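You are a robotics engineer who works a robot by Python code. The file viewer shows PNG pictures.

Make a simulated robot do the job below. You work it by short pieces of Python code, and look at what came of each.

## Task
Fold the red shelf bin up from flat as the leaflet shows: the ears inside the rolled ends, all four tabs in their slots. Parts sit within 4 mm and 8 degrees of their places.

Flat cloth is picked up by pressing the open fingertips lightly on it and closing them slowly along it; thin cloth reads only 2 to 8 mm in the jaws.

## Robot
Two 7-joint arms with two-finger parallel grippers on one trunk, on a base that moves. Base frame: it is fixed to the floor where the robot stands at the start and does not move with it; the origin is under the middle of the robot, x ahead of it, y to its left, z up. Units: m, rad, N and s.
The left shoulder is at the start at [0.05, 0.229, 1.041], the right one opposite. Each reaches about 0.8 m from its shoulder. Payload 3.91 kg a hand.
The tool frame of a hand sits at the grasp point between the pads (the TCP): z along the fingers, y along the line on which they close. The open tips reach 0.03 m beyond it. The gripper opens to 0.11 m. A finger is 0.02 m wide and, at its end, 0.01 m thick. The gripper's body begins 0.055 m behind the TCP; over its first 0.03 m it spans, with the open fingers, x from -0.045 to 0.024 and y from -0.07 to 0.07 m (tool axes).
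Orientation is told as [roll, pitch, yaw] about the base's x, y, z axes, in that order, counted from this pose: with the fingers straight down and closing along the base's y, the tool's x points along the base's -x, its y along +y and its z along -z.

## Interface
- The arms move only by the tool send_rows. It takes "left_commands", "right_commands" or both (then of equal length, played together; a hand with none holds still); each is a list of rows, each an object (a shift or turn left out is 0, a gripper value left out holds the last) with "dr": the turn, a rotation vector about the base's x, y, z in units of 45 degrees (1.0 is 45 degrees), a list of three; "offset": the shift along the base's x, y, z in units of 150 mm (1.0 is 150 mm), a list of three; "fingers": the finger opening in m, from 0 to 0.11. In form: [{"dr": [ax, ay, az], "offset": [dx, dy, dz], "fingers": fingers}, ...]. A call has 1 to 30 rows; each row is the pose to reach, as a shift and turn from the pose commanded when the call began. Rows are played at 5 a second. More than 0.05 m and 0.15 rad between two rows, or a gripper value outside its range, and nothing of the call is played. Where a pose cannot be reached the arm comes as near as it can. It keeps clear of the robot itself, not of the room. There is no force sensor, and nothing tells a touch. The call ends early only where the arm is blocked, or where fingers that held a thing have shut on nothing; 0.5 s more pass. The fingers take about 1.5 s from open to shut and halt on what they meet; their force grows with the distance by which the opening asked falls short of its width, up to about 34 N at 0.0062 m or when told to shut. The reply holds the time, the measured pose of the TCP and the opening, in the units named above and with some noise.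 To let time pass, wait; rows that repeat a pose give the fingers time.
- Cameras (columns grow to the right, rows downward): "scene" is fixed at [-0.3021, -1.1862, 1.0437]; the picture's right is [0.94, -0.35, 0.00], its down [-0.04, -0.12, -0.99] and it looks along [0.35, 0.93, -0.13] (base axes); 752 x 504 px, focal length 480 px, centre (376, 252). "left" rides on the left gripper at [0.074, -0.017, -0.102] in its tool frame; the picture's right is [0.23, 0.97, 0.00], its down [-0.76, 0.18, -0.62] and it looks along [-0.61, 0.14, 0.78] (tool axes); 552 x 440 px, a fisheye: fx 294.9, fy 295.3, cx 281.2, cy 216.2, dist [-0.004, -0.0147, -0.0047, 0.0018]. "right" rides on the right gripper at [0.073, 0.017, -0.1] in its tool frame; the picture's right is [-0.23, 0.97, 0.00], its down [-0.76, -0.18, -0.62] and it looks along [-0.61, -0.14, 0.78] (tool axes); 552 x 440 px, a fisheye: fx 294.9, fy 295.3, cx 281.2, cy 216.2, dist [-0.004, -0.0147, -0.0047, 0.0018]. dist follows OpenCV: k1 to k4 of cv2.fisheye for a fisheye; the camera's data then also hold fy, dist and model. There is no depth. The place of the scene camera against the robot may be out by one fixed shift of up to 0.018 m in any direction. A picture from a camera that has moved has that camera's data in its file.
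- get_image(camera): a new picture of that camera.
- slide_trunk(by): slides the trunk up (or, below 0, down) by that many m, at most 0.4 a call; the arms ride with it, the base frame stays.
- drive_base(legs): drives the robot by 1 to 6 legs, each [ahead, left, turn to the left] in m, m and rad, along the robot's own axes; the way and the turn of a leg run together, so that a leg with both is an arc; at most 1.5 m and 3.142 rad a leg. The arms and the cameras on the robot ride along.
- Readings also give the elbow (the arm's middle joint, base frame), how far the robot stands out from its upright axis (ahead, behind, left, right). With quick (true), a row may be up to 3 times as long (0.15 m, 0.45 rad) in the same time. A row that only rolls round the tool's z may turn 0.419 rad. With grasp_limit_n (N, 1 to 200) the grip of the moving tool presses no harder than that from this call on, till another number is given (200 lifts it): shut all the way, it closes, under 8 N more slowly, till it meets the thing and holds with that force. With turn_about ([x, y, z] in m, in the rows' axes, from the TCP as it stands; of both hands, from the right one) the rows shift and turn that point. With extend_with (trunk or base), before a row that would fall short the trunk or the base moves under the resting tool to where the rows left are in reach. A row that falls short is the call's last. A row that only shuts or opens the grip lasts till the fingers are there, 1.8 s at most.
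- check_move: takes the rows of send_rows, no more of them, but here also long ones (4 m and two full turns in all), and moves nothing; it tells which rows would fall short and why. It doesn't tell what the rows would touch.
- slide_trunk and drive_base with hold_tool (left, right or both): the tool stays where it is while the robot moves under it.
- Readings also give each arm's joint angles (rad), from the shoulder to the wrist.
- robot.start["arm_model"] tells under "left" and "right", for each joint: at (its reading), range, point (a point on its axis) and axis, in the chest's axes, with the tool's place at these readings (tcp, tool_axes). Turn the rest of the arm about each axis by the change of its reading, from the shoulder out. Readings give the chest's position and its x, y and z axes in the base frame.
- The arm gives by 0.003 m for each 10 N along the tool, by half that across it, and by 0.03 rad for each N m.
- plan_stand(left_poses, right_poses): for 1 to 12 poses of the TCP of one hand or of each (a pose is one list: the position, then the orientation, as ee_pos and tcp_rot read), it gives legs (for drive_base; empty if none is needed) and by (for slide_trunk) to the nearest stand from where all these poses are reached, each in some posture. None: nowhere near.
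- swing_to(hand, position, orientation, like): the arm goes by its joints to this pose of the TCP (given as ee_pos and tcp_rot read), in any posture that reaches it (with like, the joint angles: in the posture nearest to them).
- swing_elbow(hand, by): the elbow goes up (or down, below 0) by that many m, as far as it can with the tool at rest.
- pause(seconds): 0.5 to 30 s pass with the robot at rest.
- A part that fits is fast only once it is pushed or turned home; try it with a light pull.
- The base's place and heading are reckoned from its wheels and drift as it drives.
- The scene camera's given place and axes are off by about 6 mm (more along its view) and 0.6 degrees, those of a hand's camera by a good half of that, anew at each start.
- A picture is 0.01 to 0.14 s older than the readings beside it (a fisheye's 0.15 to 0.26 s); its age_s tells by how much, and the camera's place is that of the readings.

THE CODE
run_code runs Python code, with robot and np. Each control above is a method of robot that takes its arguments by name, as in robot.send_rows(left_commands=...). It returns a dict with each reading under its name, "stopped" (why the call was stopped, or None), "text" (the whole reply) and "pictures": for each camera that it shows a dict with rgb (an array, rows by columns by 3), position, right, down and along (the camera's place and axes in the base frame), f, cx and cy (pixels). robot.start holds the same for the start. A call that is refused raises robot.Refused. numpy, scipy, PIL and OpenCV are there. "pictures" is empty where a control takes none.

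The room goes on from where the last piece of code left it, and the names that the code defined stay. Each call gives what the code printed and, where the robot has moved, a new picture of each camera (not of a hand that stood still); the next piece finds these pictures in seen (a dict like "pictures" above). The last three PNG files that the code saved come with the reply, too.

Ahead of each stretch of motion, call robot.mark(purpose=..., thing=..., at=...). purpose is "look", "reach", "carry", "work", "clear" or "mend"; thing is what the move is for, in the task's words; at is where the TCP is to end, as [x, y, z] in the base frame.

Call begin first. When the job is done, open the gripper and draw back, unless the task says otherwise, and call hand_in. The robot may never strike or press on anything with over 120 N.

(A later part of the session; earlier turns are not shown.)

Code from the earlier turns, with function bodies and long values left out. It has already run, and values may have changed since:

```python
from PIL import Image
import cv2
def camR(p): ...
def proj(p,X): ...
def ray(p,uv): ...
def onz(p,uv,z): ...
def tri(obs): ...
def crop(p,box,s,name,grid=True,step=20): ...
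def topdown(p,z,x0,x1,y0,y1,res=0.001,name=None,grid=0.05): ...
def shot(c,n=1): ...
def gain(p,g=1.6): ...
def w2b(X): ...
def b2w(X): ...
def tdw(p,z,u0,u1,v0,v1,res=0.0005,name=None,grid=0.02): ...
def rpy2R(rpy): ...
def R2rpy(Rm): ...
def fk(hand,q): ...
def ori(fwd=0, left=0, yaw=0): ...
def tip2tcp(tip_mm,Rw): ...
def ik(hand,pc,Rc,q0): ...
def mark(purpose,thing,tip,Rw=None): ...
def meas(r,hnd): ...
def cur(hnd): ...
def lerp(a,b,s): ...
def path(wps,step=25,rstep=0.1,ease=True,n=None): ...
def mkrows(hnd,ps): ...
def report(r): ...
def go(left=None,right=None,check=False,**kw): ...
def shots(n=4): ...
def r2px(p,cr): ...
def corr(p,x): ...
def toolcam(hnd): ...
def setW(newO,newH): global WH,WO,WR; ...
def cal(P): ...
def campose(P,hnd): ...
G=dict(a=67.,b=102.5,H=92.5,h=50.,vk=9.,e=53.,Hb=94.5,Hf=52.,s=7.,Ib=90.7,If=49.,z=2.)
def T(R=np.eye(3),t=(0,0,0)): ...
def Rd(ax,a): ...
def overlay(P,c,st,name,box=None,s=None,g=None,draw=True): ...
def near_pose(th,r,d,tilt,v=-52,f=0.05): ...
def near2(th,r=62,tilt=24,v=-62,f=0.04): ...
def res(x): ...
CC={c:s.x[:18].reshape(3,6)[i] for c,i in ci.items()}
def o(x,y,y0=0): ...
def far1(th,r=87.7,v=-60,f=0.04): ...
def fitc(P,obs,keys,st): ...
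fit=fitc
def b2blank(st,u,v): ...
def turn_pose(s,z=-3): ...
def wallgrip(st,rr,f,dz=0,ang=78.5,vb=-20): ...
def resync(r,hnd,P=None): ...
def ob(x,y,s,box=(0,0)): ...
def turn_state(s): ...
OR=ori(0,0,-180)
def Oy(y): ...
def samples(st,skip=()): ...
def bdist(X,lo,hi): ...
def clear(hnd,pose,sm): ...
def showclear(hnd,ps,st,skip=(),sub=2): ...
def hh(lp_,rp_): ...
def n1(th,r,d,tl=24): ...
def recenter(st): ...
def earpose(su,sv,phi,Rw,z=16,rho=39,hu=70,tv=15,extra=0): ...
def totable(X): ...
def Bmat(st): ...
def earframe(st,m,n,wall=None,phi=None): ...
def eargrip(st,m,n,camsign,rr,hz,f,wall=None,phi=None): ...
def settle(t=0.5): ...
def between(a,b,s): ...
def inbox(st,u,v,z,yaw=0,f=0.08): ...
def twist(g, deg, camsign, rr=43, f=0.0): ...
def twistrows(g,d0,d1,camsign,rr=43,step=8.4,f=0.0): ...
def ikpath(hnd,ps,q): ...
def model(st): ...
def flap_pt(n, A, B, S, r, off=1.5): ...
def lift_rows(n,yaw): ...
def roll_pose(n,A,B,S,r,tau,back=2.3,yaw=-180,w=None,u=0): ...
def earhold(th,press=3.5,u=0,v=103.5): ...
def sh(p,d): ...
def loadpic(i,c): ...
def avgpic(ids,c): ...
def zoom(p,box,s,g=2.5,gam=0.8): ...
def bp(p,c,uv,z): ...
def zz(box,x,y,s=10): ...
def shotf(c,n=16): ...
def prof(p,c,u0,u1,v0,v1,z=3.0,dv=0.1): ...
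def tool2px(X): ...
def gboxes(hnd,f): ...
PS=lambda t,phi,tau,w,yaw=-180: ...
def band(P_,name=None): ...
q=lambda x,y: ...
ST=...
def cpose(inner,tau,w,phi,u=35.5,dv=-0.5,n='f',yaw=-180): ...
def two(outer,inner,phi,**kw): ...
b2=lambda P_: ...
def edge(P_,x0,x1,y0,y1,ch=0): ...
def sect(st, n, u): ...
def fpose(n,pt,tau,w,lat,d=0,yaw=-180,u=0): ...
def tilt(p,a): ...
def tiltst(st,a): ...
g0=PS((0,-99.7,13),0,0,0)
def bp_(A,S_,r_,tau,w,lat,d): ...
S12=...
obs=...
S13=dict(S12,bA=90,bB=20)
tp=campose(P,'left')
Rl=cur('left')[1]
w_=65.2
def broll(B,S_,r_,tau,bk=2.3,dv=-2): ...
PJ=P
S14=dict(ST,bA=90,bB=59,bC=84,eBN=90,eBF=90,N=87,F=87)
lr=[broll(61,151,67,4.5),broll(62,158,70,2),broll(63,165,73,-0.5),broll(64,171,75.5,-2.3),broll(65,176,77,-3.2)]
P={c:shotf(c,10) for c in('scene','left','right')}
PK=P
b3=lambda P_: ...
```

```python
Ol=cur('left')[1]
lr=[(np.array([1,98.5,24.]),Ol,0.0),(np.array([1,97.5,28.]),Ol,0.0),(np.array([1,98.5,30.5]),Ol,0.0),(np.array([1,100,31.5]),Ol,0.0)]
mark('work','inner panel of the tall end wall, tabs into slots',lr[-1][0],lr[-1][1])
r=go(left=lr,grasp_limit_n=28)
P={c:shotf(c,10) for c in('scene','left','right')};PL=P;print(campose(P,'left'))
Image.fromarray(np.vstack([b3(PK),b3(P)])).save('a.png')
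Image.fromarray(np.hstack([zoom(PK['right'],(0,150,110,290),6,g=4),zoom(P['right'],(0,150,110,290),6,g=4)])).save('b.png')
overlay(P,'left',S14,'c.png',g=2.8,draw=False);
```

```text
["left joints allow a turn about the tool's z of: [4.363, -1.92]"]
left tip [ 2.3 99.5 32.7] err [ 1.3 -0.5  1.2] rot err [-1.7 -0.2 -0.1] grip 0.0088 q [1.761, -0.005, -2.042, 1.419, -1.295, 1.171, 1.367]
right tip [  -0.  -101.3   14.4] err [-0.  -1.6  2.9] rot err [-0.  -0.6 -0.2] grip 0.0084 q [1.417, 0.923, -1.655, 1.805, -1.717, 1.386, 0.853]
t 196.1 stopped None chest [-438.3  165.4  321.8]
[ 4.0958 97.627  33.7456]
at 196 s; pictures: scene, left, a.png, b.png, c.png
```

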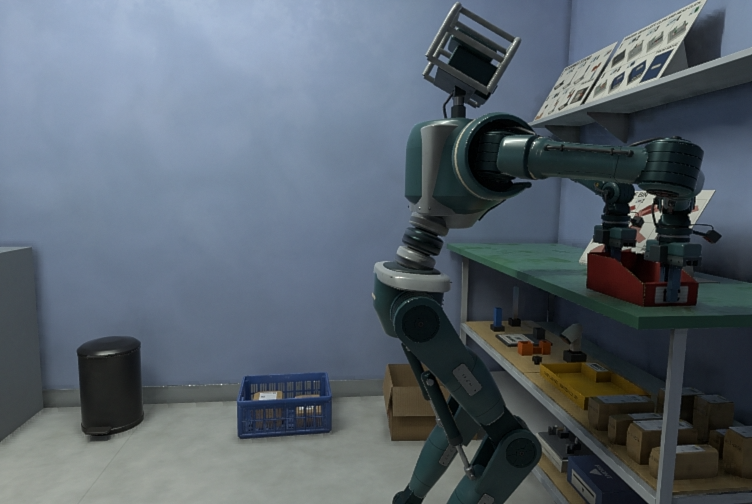

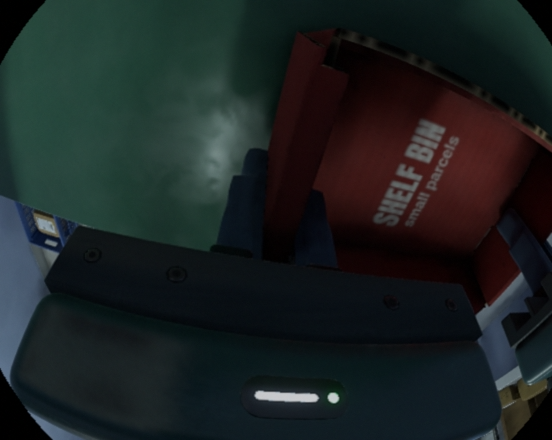

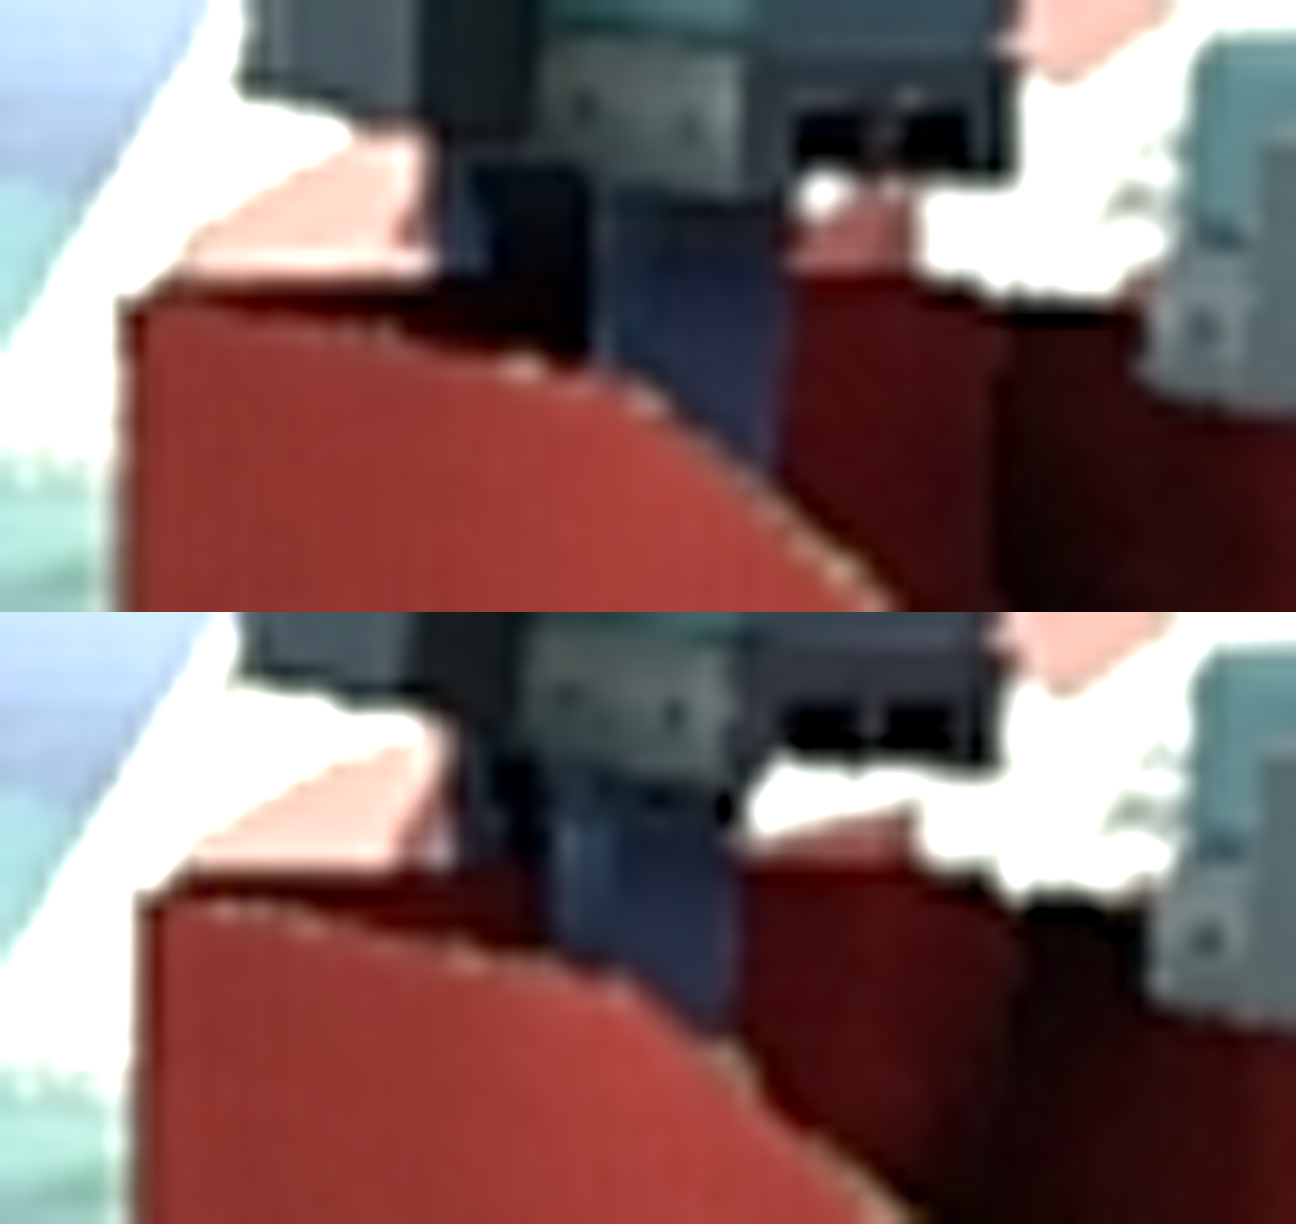

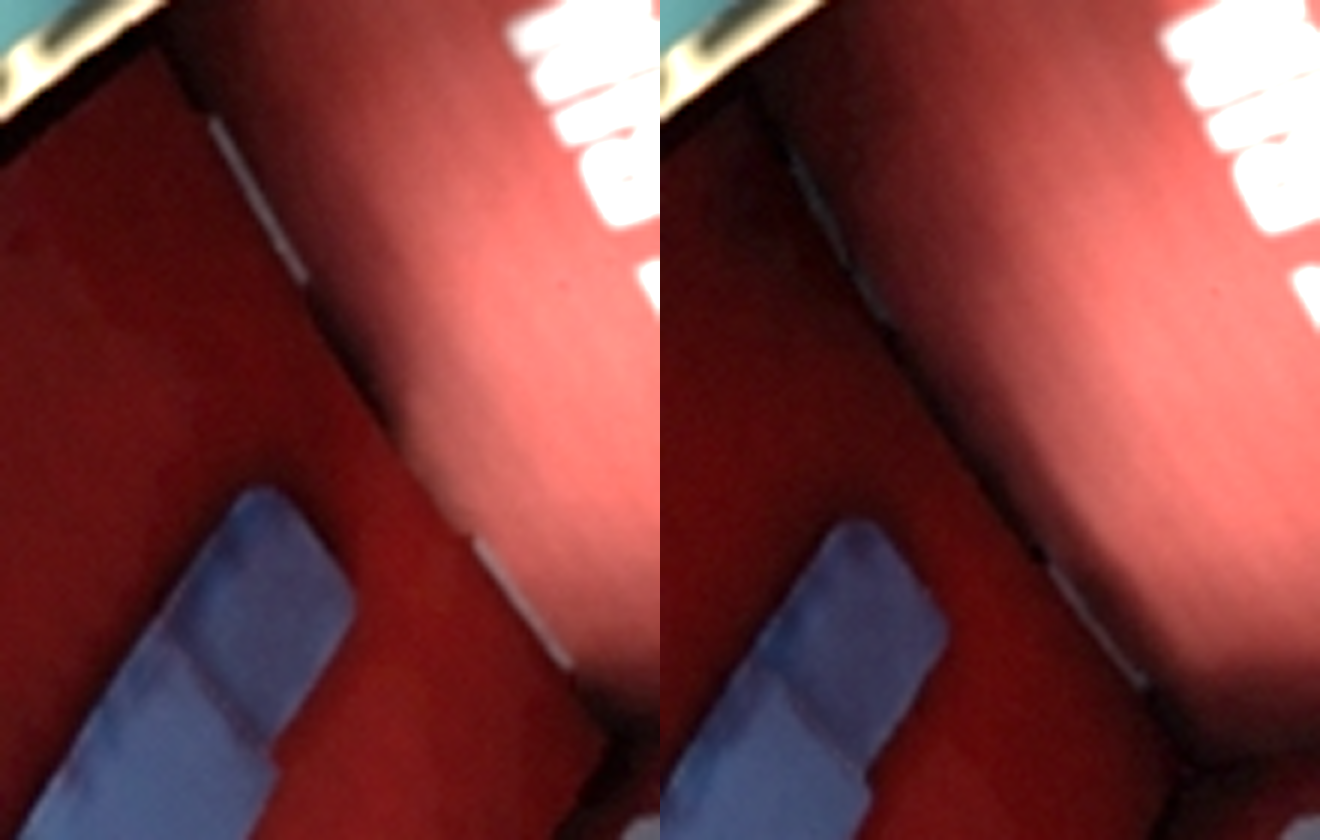

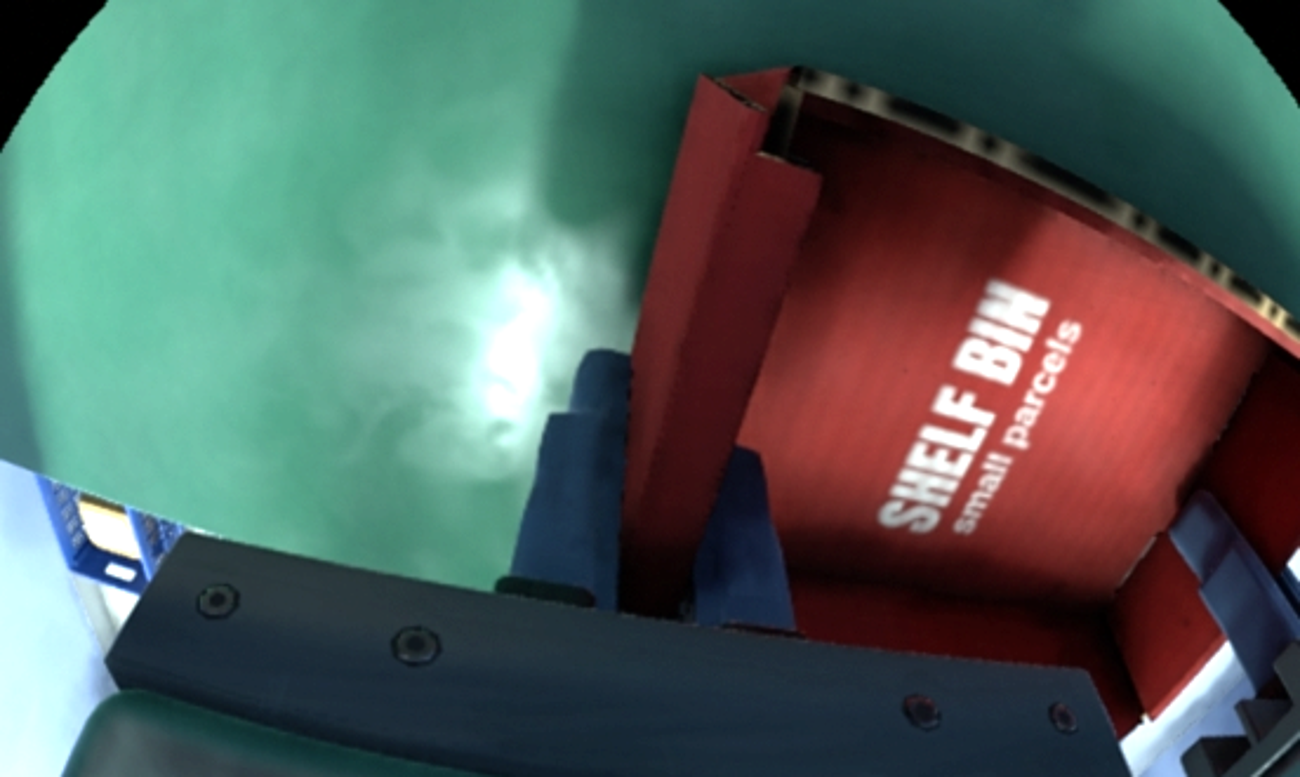

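```python
lr=[(np.array([1.5,v_,z]),Ol,0.0) for v_,z in ((100,28),(100.2,22),(100.4,16),(100.6,10),(100.8,5),(101,1),(101,-2),(101,-4))]
mark('work','inner panel of the tall end wall, tabs into slots',(1.5,101,11.5),Ol)
r=go(left=lr,grasp_limit_n=12)
P={c:shotf(c,10) for c in('scene','left','right')};PM=P;print(campose(P,'left'))
Image.fromarray(np.vstack([b3(PK),b3(P)])).save('a.png')
Image.fromarray(np.hstack([zoom(PL['right'],(0,150,110,290),6,g=4),zoom(P['right'],(0,150,110,290),6,g=4)])).save('b.png')
overlay(P,'left',S14,'c.png',g=2.8,draw=False);
```

```text
["left joints allow a turn about the tool's z of: [4.363, -1.92]"]
left tip [  2.8 100.   10.7] err [ 1.3 -1.  14.7] rot err [-2.1 -0.4 -0.1] grip 0.0098 q [1.716, -0.016, -2.07, 1.398, -1.33, 1.133, 1.368]
right tip [  -0.1 -101.3   14.5] err [-0.1 -1.6  3. ] rot err [-0.2 -0.6 -0.1] grip 0.0084 q [1.415, 0.92, -1.656, 1.799, -1.719, 1.388, 0.852]
t 198.0 stopped None chest [-439.7  166.5  322.1]
[ 3.7906 97.9888 10.448 ]
at 198 s; pictures: scene, left, a.png, b.png, c.png
```

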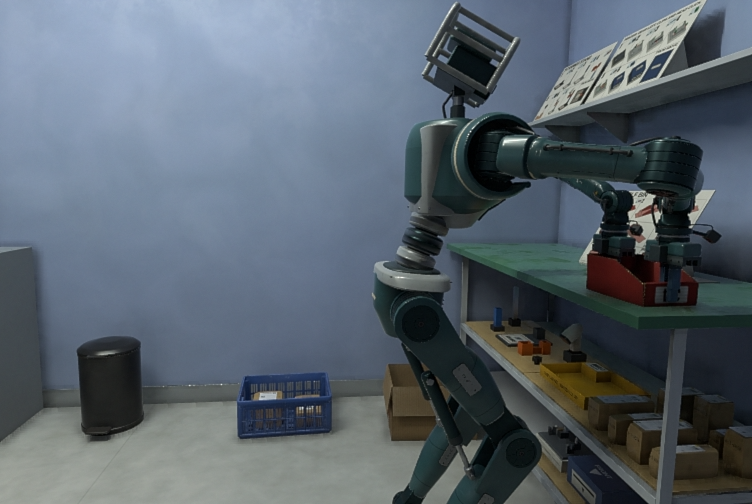

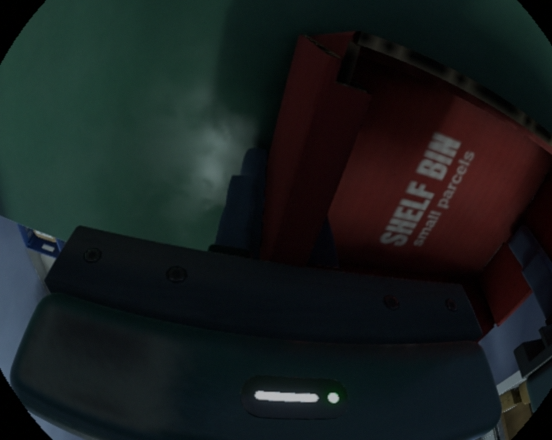

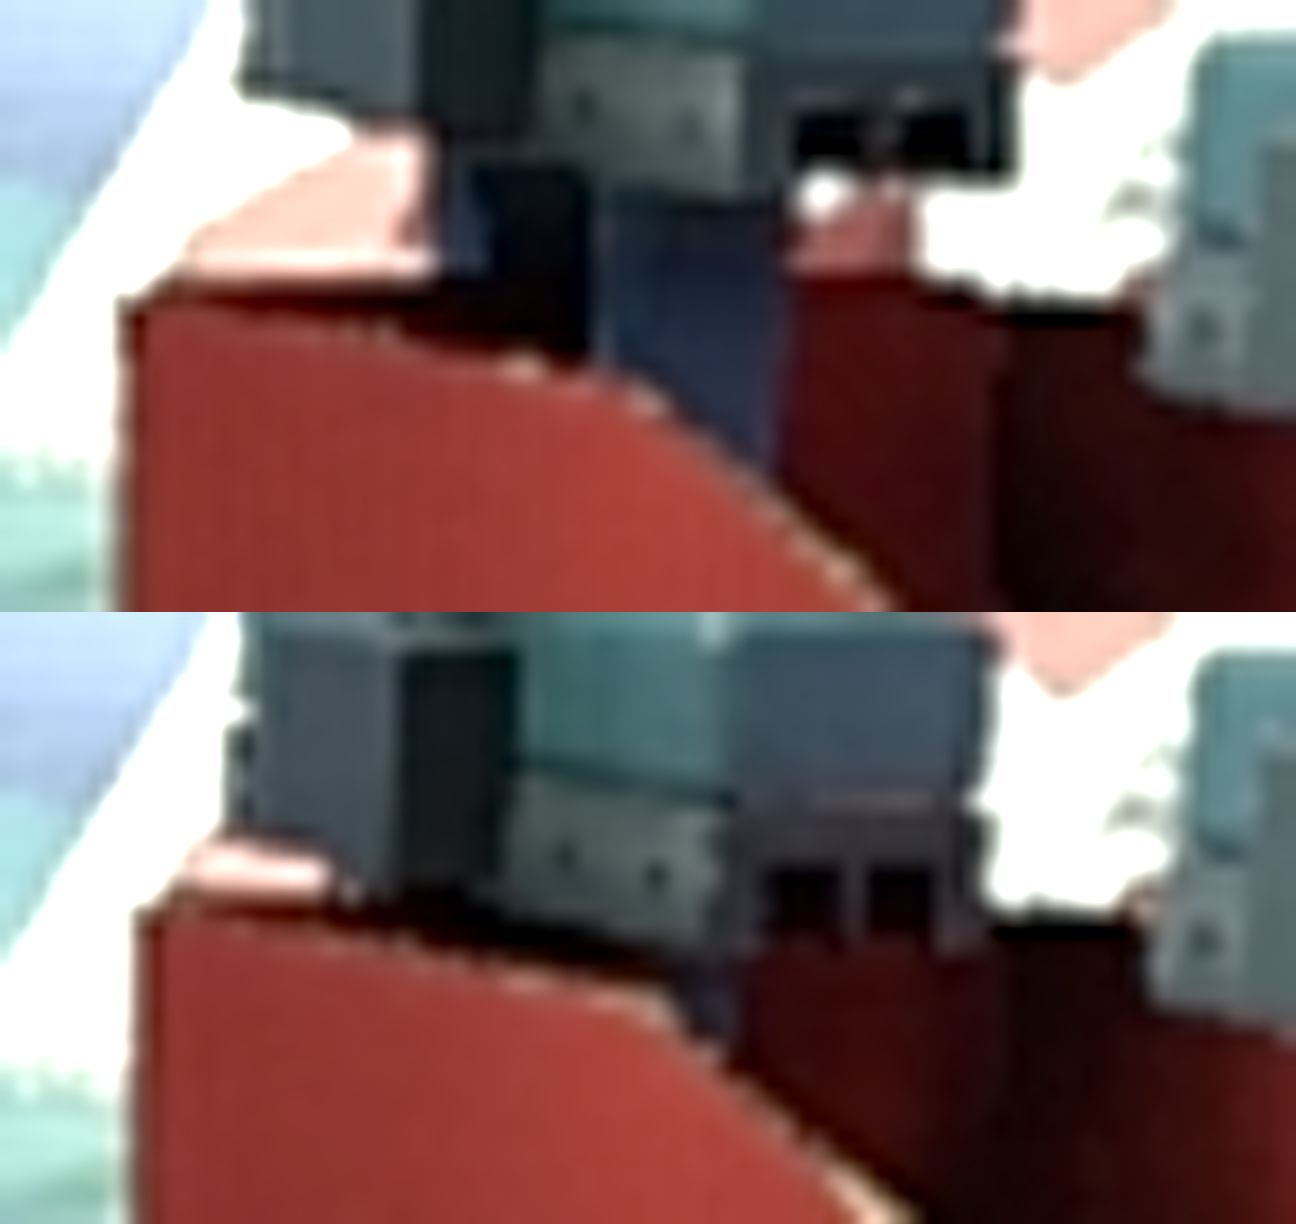

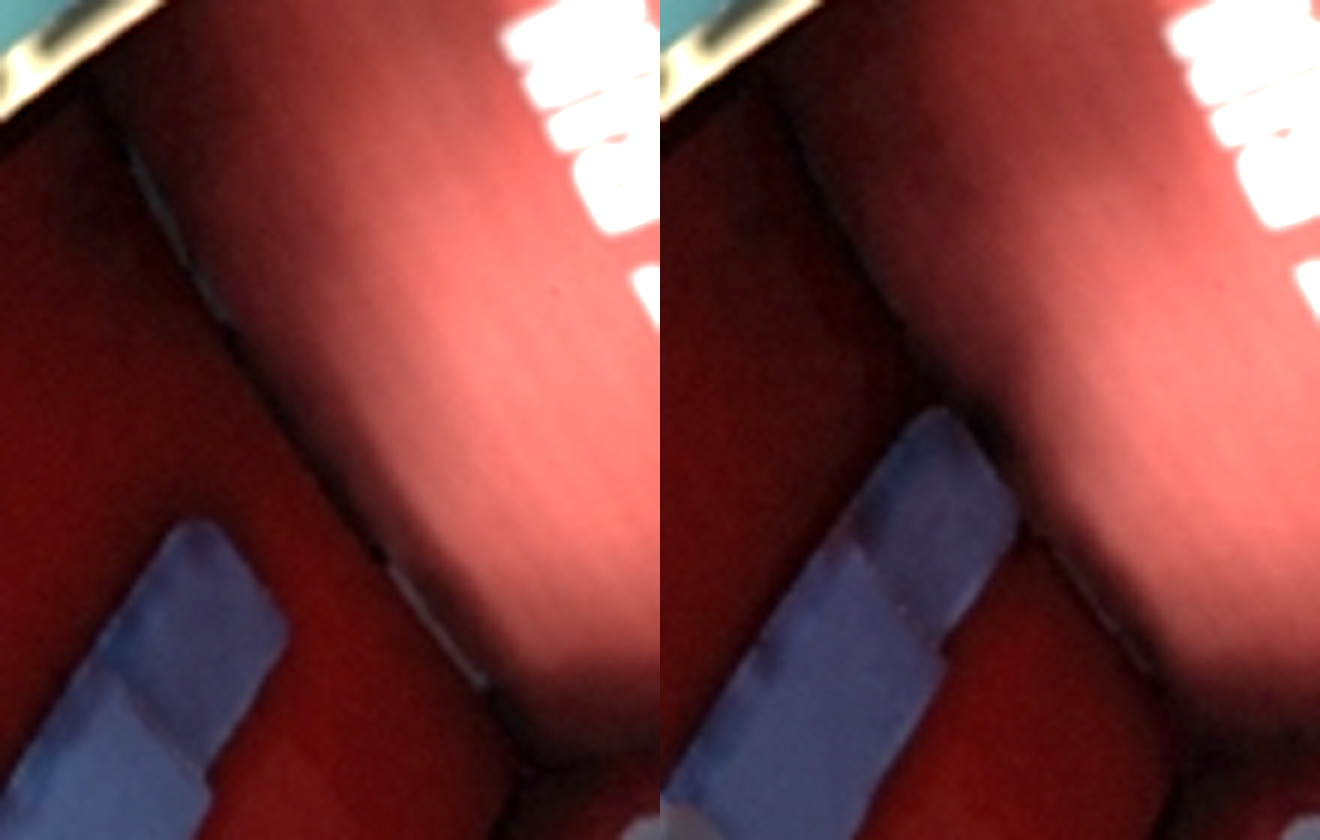

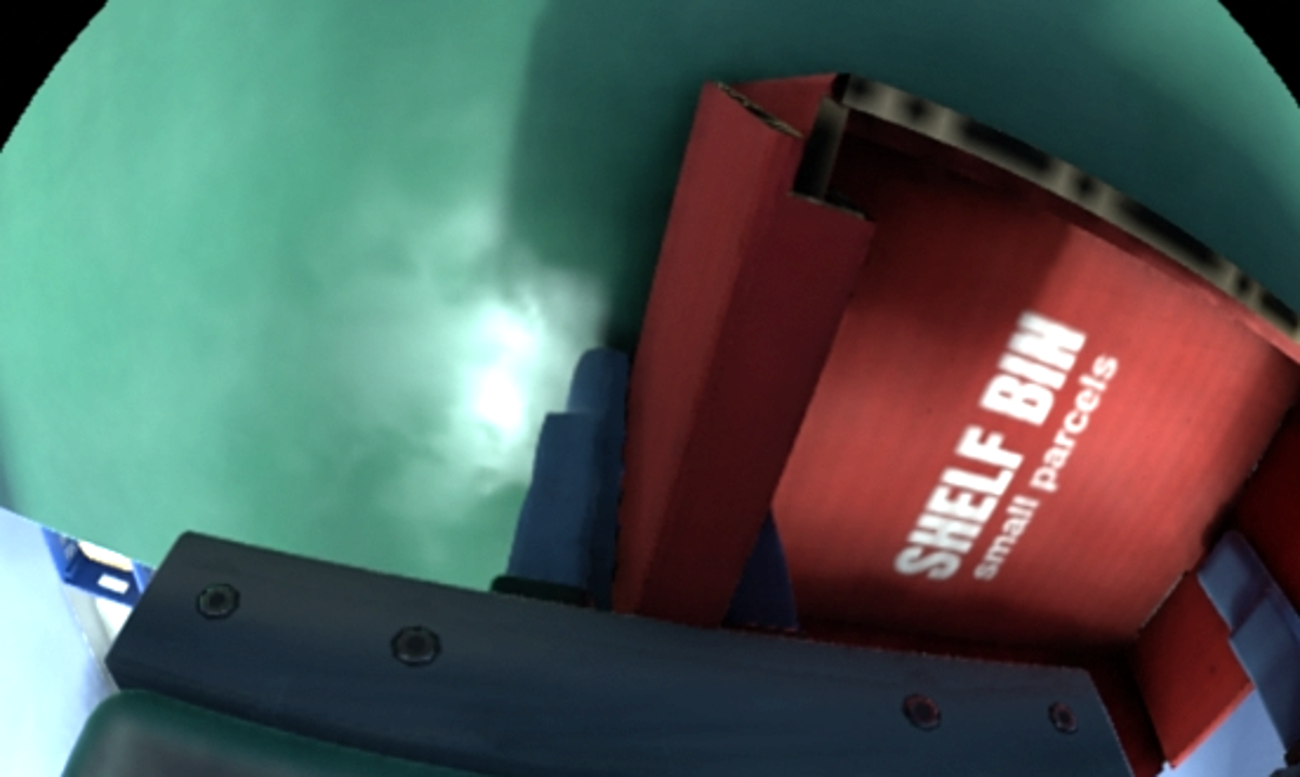

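```python
def sect(st,n,u):
    A,B,C=st[n+'A'],st[n+'B'],st[n+'C'];d=lambda t:np.array([-np.cos(np.radians(t)),np.sin(np.radians(t))]);nr=lambda t:np.array([-np.sin(np.radians(t)),-np.cos(np.radians(t))])
    hb=np.array([0,1.5])+G['H'+n]*d(A);hc=hb+G['s']*d(A+B)
    pts=[hb-10*d(A)+1.5*nr(A)]+[hb+1.5*nr(t) for t in np.linspace(A,A+B,5)]+[hc+1.5*nr(t) for t in np.linspace(A+B,A+B+C,7)]
    sg=1 if n=='f' else -1
    return np.array([[u+st['u'],sg*(p[0]-G['b'])+st['v'],p[1]] for p in pts])
def secview(P_,c,n,bx,s,anchor,g=4):
    # anchor: pixel of the inner corner where the strip's far edge meets the outer wall's stub
    im=zoom(P_[c],bx,s,g=g);q_=corr(P_[c],CC[c]);sg=1 if n=='f' else -1
    X0=bp(P_[c],c,anchor,G['H'+n]+3);du,dv=X0[0]-64,X0[1]-sg*(1.5-G['b']);print('offset',round(du,1),round(dv,1))
    im2=im.copy()
    for B,col in ((62,(255,255,0)),(76,(0,255,0)),(90,(0,255,255))):
        X=sect({n+'A':90,n+'B':B,n+'C':180-B,'u':du,'v':dv},n,64)
        uv=(proj(q_,w2b(X/1000))-bx[:2]+.5)*s;cv2.polylines(im2,[uv.astype(np.int32)],False,col,1,cv2.LINE_AA)
        print(B,'edge slope',round(np.degrees(np.arctan((uv[6,1]-uv[5,1])/(uv[6,0]-uv[5,0]))),1))
    return np.hstack([im,im2])
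Image.fromarray(secview(PM,'left','b',(315,60,380,110),10,o(792,195))).save('a.png')
Image.fromarray(secview(PL,'left','b',(300,45,365,95),10,o(757,155))).save('b.png')
for P_ in (PJ,PK,PL,PM): print(edge(P_,592,597,250,258,1),edge(P_,637,641,250,258,1))
```

```text
offset 4.1 -2.7
62 edge slope 20.6
76 edge slope 18.6
90 edge slope 16.6
offset 4.0 -3.6
62 edge slope 18.8
76 edge slope 17.3
90 edge slope 15.8
[ 96.  98. 104.  54.  17.  17.  20.  19.] [149. 151. 156. 160.  62.   0.   0.   1.]
[ 96.  99. 110.  44.   2.  10.  21.  18.] [148. 149. 153. 156.  60.   0.   2.   2.]
[101.  99.  31.   1.  29.  25.  19.  17.] [149. 155. 150.  59.   0.   0.   1.   1.]
[ 30.  76. 110.  52.   7.  17.  21.  18.] [151. 152. 155. 145.  54.   0.   1.   1.]
at 198 s; pictures: a.png, b.png
```

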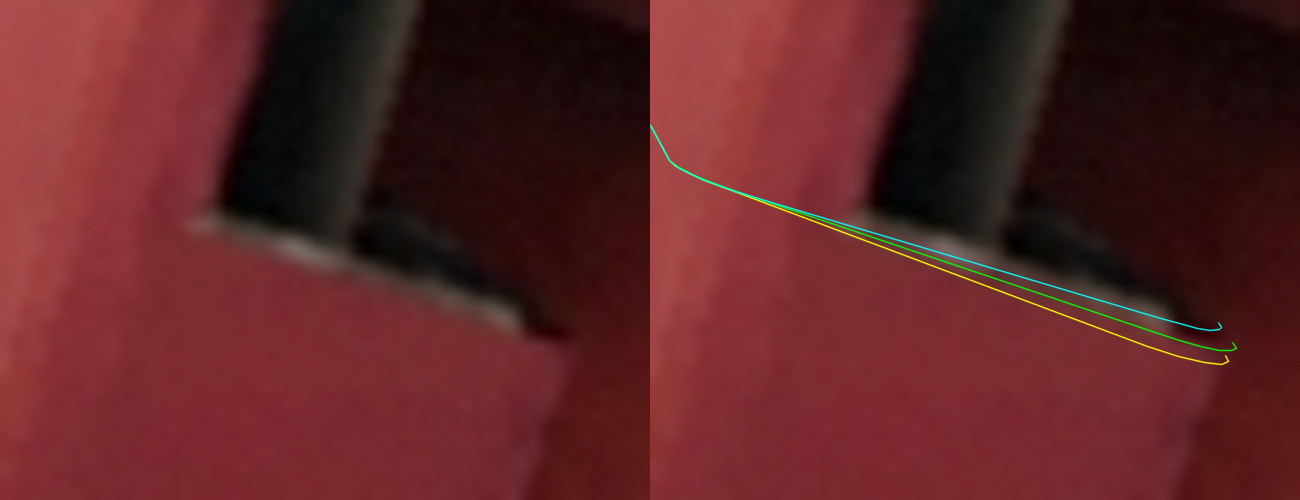

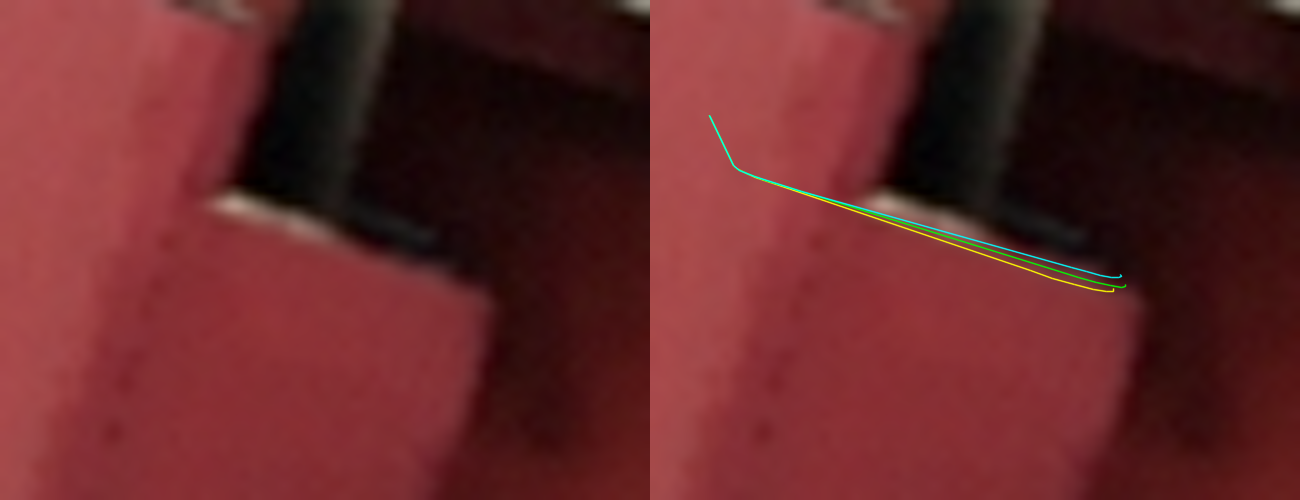

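```python
lr=[(np.array([2,100.3,-4]),ori(0,2,180),0.016),(np.array([2,99.8,-5.5]),ori(0,1,180),0.024)]
r=go(left=lr)
P={c:shotf(c,10) for c in('scene','left','right')};PN=P;print(campose(P,'left'))
for P_ in (PK,PM,PN): print(edge(P_,592,597,250,258,1),edge(P_,637,641,250,258,1))
Image.fromarray(np.vstack([b3(PM),b3(P)])).save('a.png')
Image.fromarray(np.hstack([zoom(PM['right'],(0,150,110,290),6,g=5),zoom(P['right'],(0,150,110,290),6,g=5)])).save('b.png')
Image.fromarray(np.hstack([zoom(PM['left'],(290,20,400,130),6,g=4),zoom(P['left'],(290,20,400,130),6,g=4)])).save('c.png')
```

```text
["left joints allow a turn about the tool's z of: [4.363, -1.92]"]
left tip [ 3.6 98.4 10. ] err [ 1.6 -1.4 15.5] rot err [-0.9 -0.4 -0. ] grip 0.024 q [1.712, -0.002, -2.065, 1.41, -1.333, 1.115, 1.368]
right tip [  -0.  -101.4   14.5] err [-0.  -1.7  3. ] rot err [-0.1 -0.6 -0.1] grip 0.0084 q [1.415, 0.92, -1.655, 1.799, -1.717, 1.388, 0.853]
t 198.6 stopped None chest [-440.3  166.   322.8]
[ 4.9278 95.5097  9.2928]
[ 96.  99. 110.  44.   2.  10.  21.  18.] [148. 149. 153. 156.  60.   0.   2.   2.]
[ 30.  76. 110.  52.   7.  17.  21.  18.] [151. 152. 155. 145.  54.   0.   1.   1.]
[ 26.  58. 107.  55.   7.  15.  21.  19.] [153. 154. 157. 146.  55.   0.   1.   2.]
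at 199 s; pictures: scene, left, a.png, b.png, c.png
```

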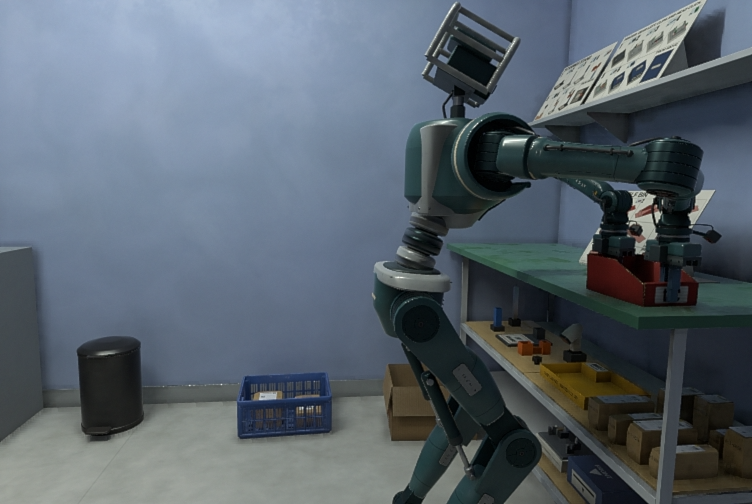

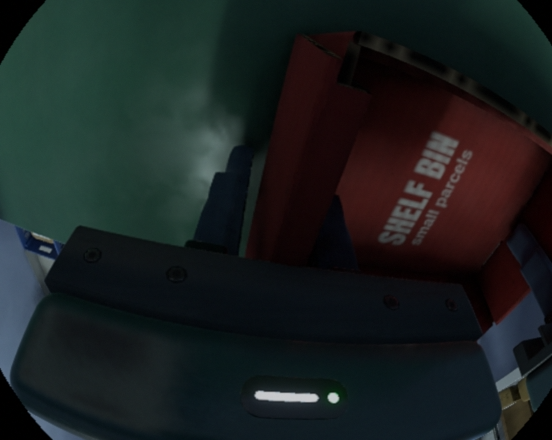

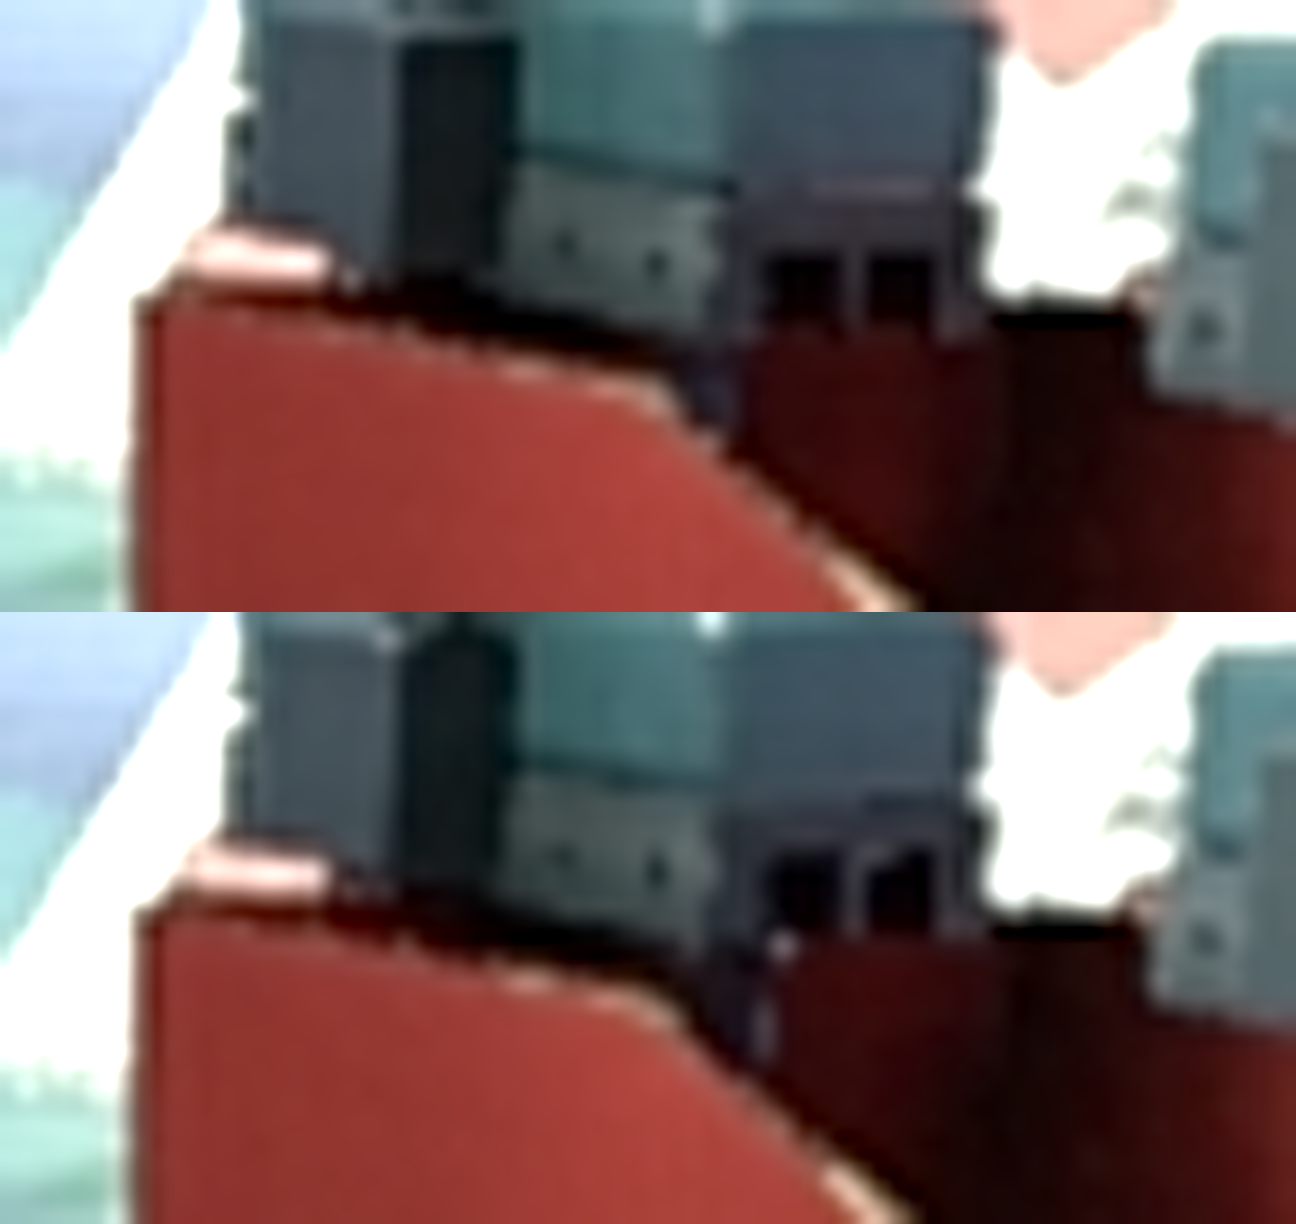

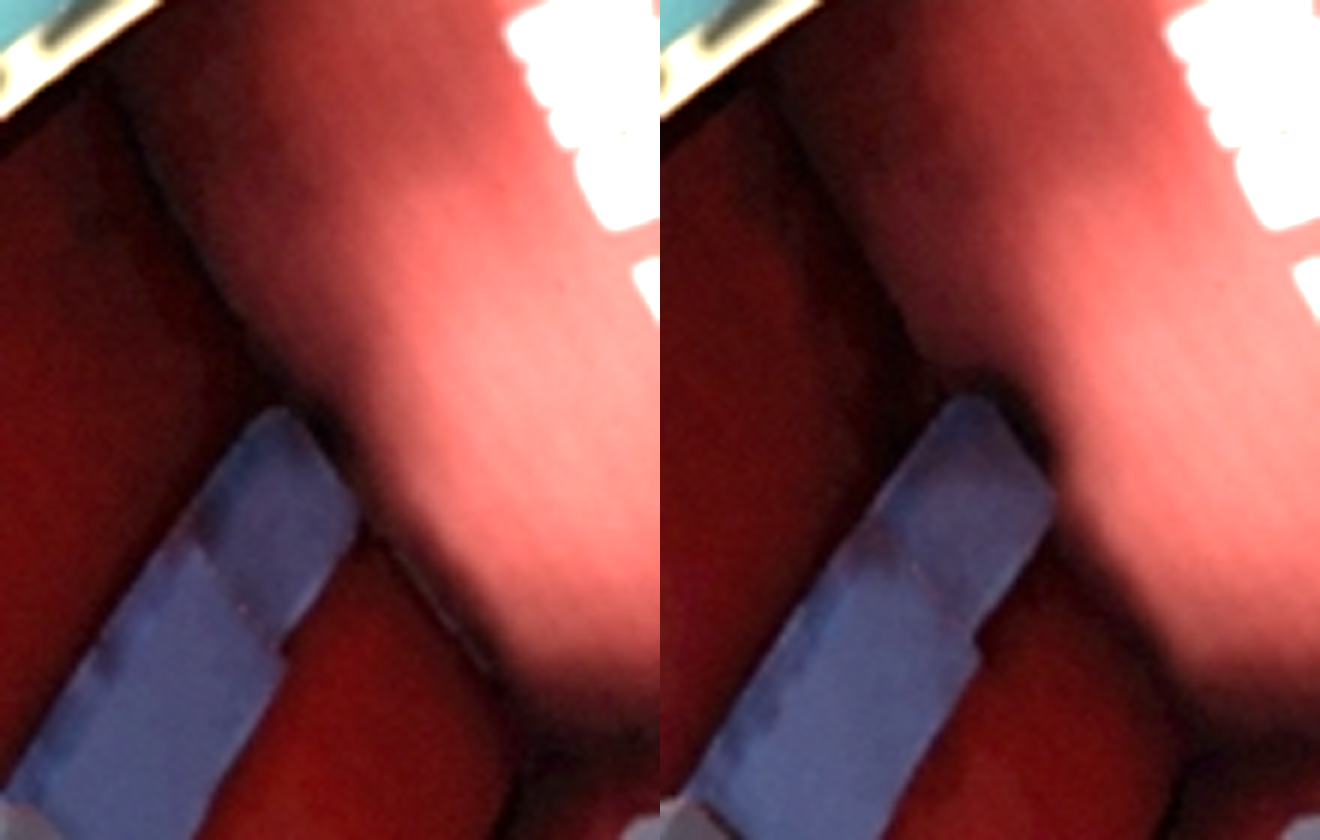

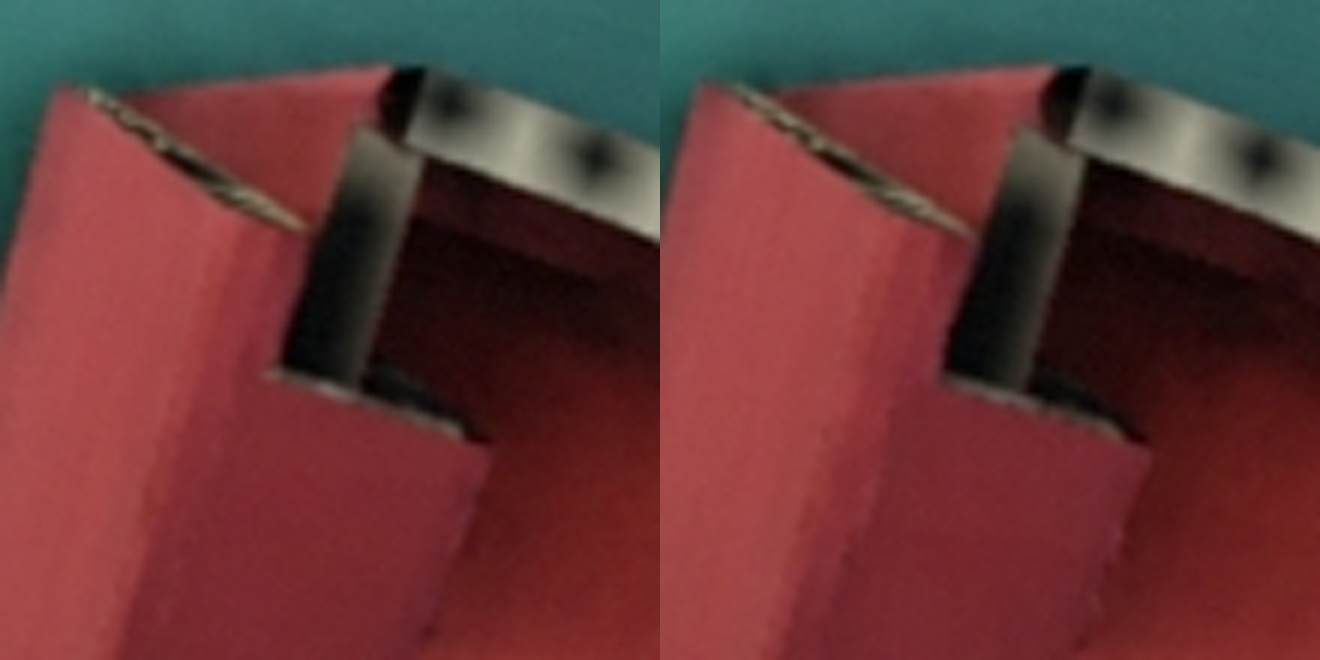

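```python
ST.update(u=2,v=0,yaw=-180.7,N=87,F=87,bA=90,bB=90,bC=90,eBN=90,eBF=90,eFN=90,eFF=90)
c0=cur('right')
rw=[(np.array([0,-100.7,14.5]),OR,0.024),(np.array([4,-99,50.]),OR,0.028),(np.array([22,-92,74.]),OR,0.028),(np.array([50,-70,90.]),OR,0.024),(np.array([80,-56,94.]),OR,0.02),(np.array([93,-47,84.]),OR,0.02),(np.array([91,-45,62.]),OR,0.02)]
rp=[(np.array([0,-100.7,14.]),OR,0.0),rw[0]][1:]+path(rw,step=20)
push=[(np.array([u_,-45,60.]),OR,0.02) for u_ in (86.5,83,81,79.7)]
showclear('right',rp+push,ST,skip=('floor',));print([hh((np.array([3,98,10.]),cur('left')[1],.024),p) for p in rp])
go(right=rp+push,check=True);
```

```text
right 0.7 fin+1 fB | 7.2 fin+1 fA | 7.3 tip+1 fA | 5.7 tip+1 fA | 14.6 tip+1 fA | 24 tip-1 N | 13.7 tip-1 N | 10.1 tip-1 N | 4.4 tip-1 N | 5.2 tip-1 N | 6.2 fin-1 N | 1.7 fin-1 N | -1.8 fin-1 N | -3.7 fin-1 N | -4.6 tip-1 N
[84, 84, 83, 79, 74, 63, 54, 52, 50, 48, 47]
15 rows: every row is in reach
at 199 s; pictures: scene
```

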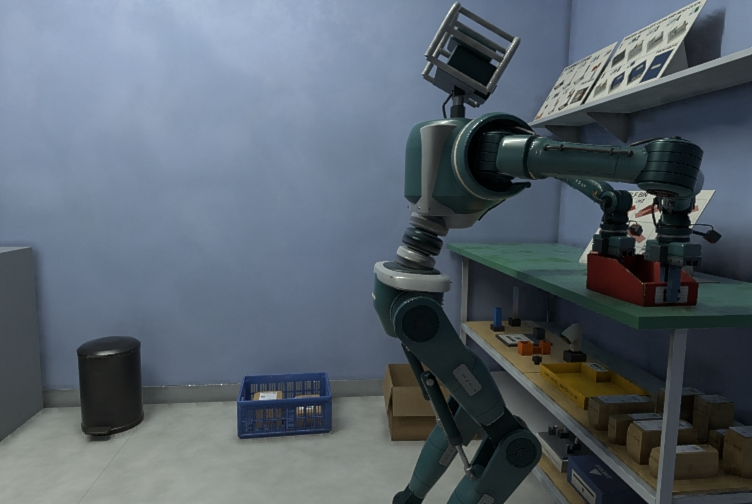

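```python
rw[4]=(np.array([81,-57,98.]),OR,0.02);rw[5]=(np.array([95,-48,87.]),OR,0.02);rw[6]=(np.array([92,-45,62.]),OR,0.02)
rp=[rw[0]]+path(rw,step=20)
mark('reach','far side wall of the shelf bin',rp[-1][0],OR)
mark('work','far side wall of the shelf bin',push[-1][0],OR)
r=go(right=rp+push)
P={c:shotf(c,8) for c in('scene','left','right')};PO=P;print(campose(P,'right'))
overlay(P,'scene',ST,'a.png',box=(560,190,752,320),g=2.0,draw=False)
overlay(P,'right',ST,'b.png',g=2.5,draw=False)
Image.fromarray(np.hstack([zoom(PN['left'],(290,20,400,130),6,g=4),zoom(P['left'],(290,20,400,130),6,g=4)])).save('c.png')
```

```text
["right joints allow a turn about the tool's z of: [2.094, -3.665]"]
left tip [ 3.7 98.7 10. ] err [ 1.7 -1.1 15.5] rot err [-0.9 -0.4 -0.1] grip 0.024 q [1.714, -0.005, -2.065, 1.408, -1.333, 1.117, 1.368]
right tip [ 81.5 -44.7  61.8] err [1.8 0.3 1.8] rot err [ 0.2 -1.3 -0.1] grip 0.0199 q [1.506, 0.635, -1.606, 1.473, -1.628, 1.477, 0.798]
t 202.3 stopped None chest [-440.1  166.2  322.7]
[ 80.0237 -45.076   61.0316]
at 202 s; pictures: scene, right, a.png, b.png, c.png
```

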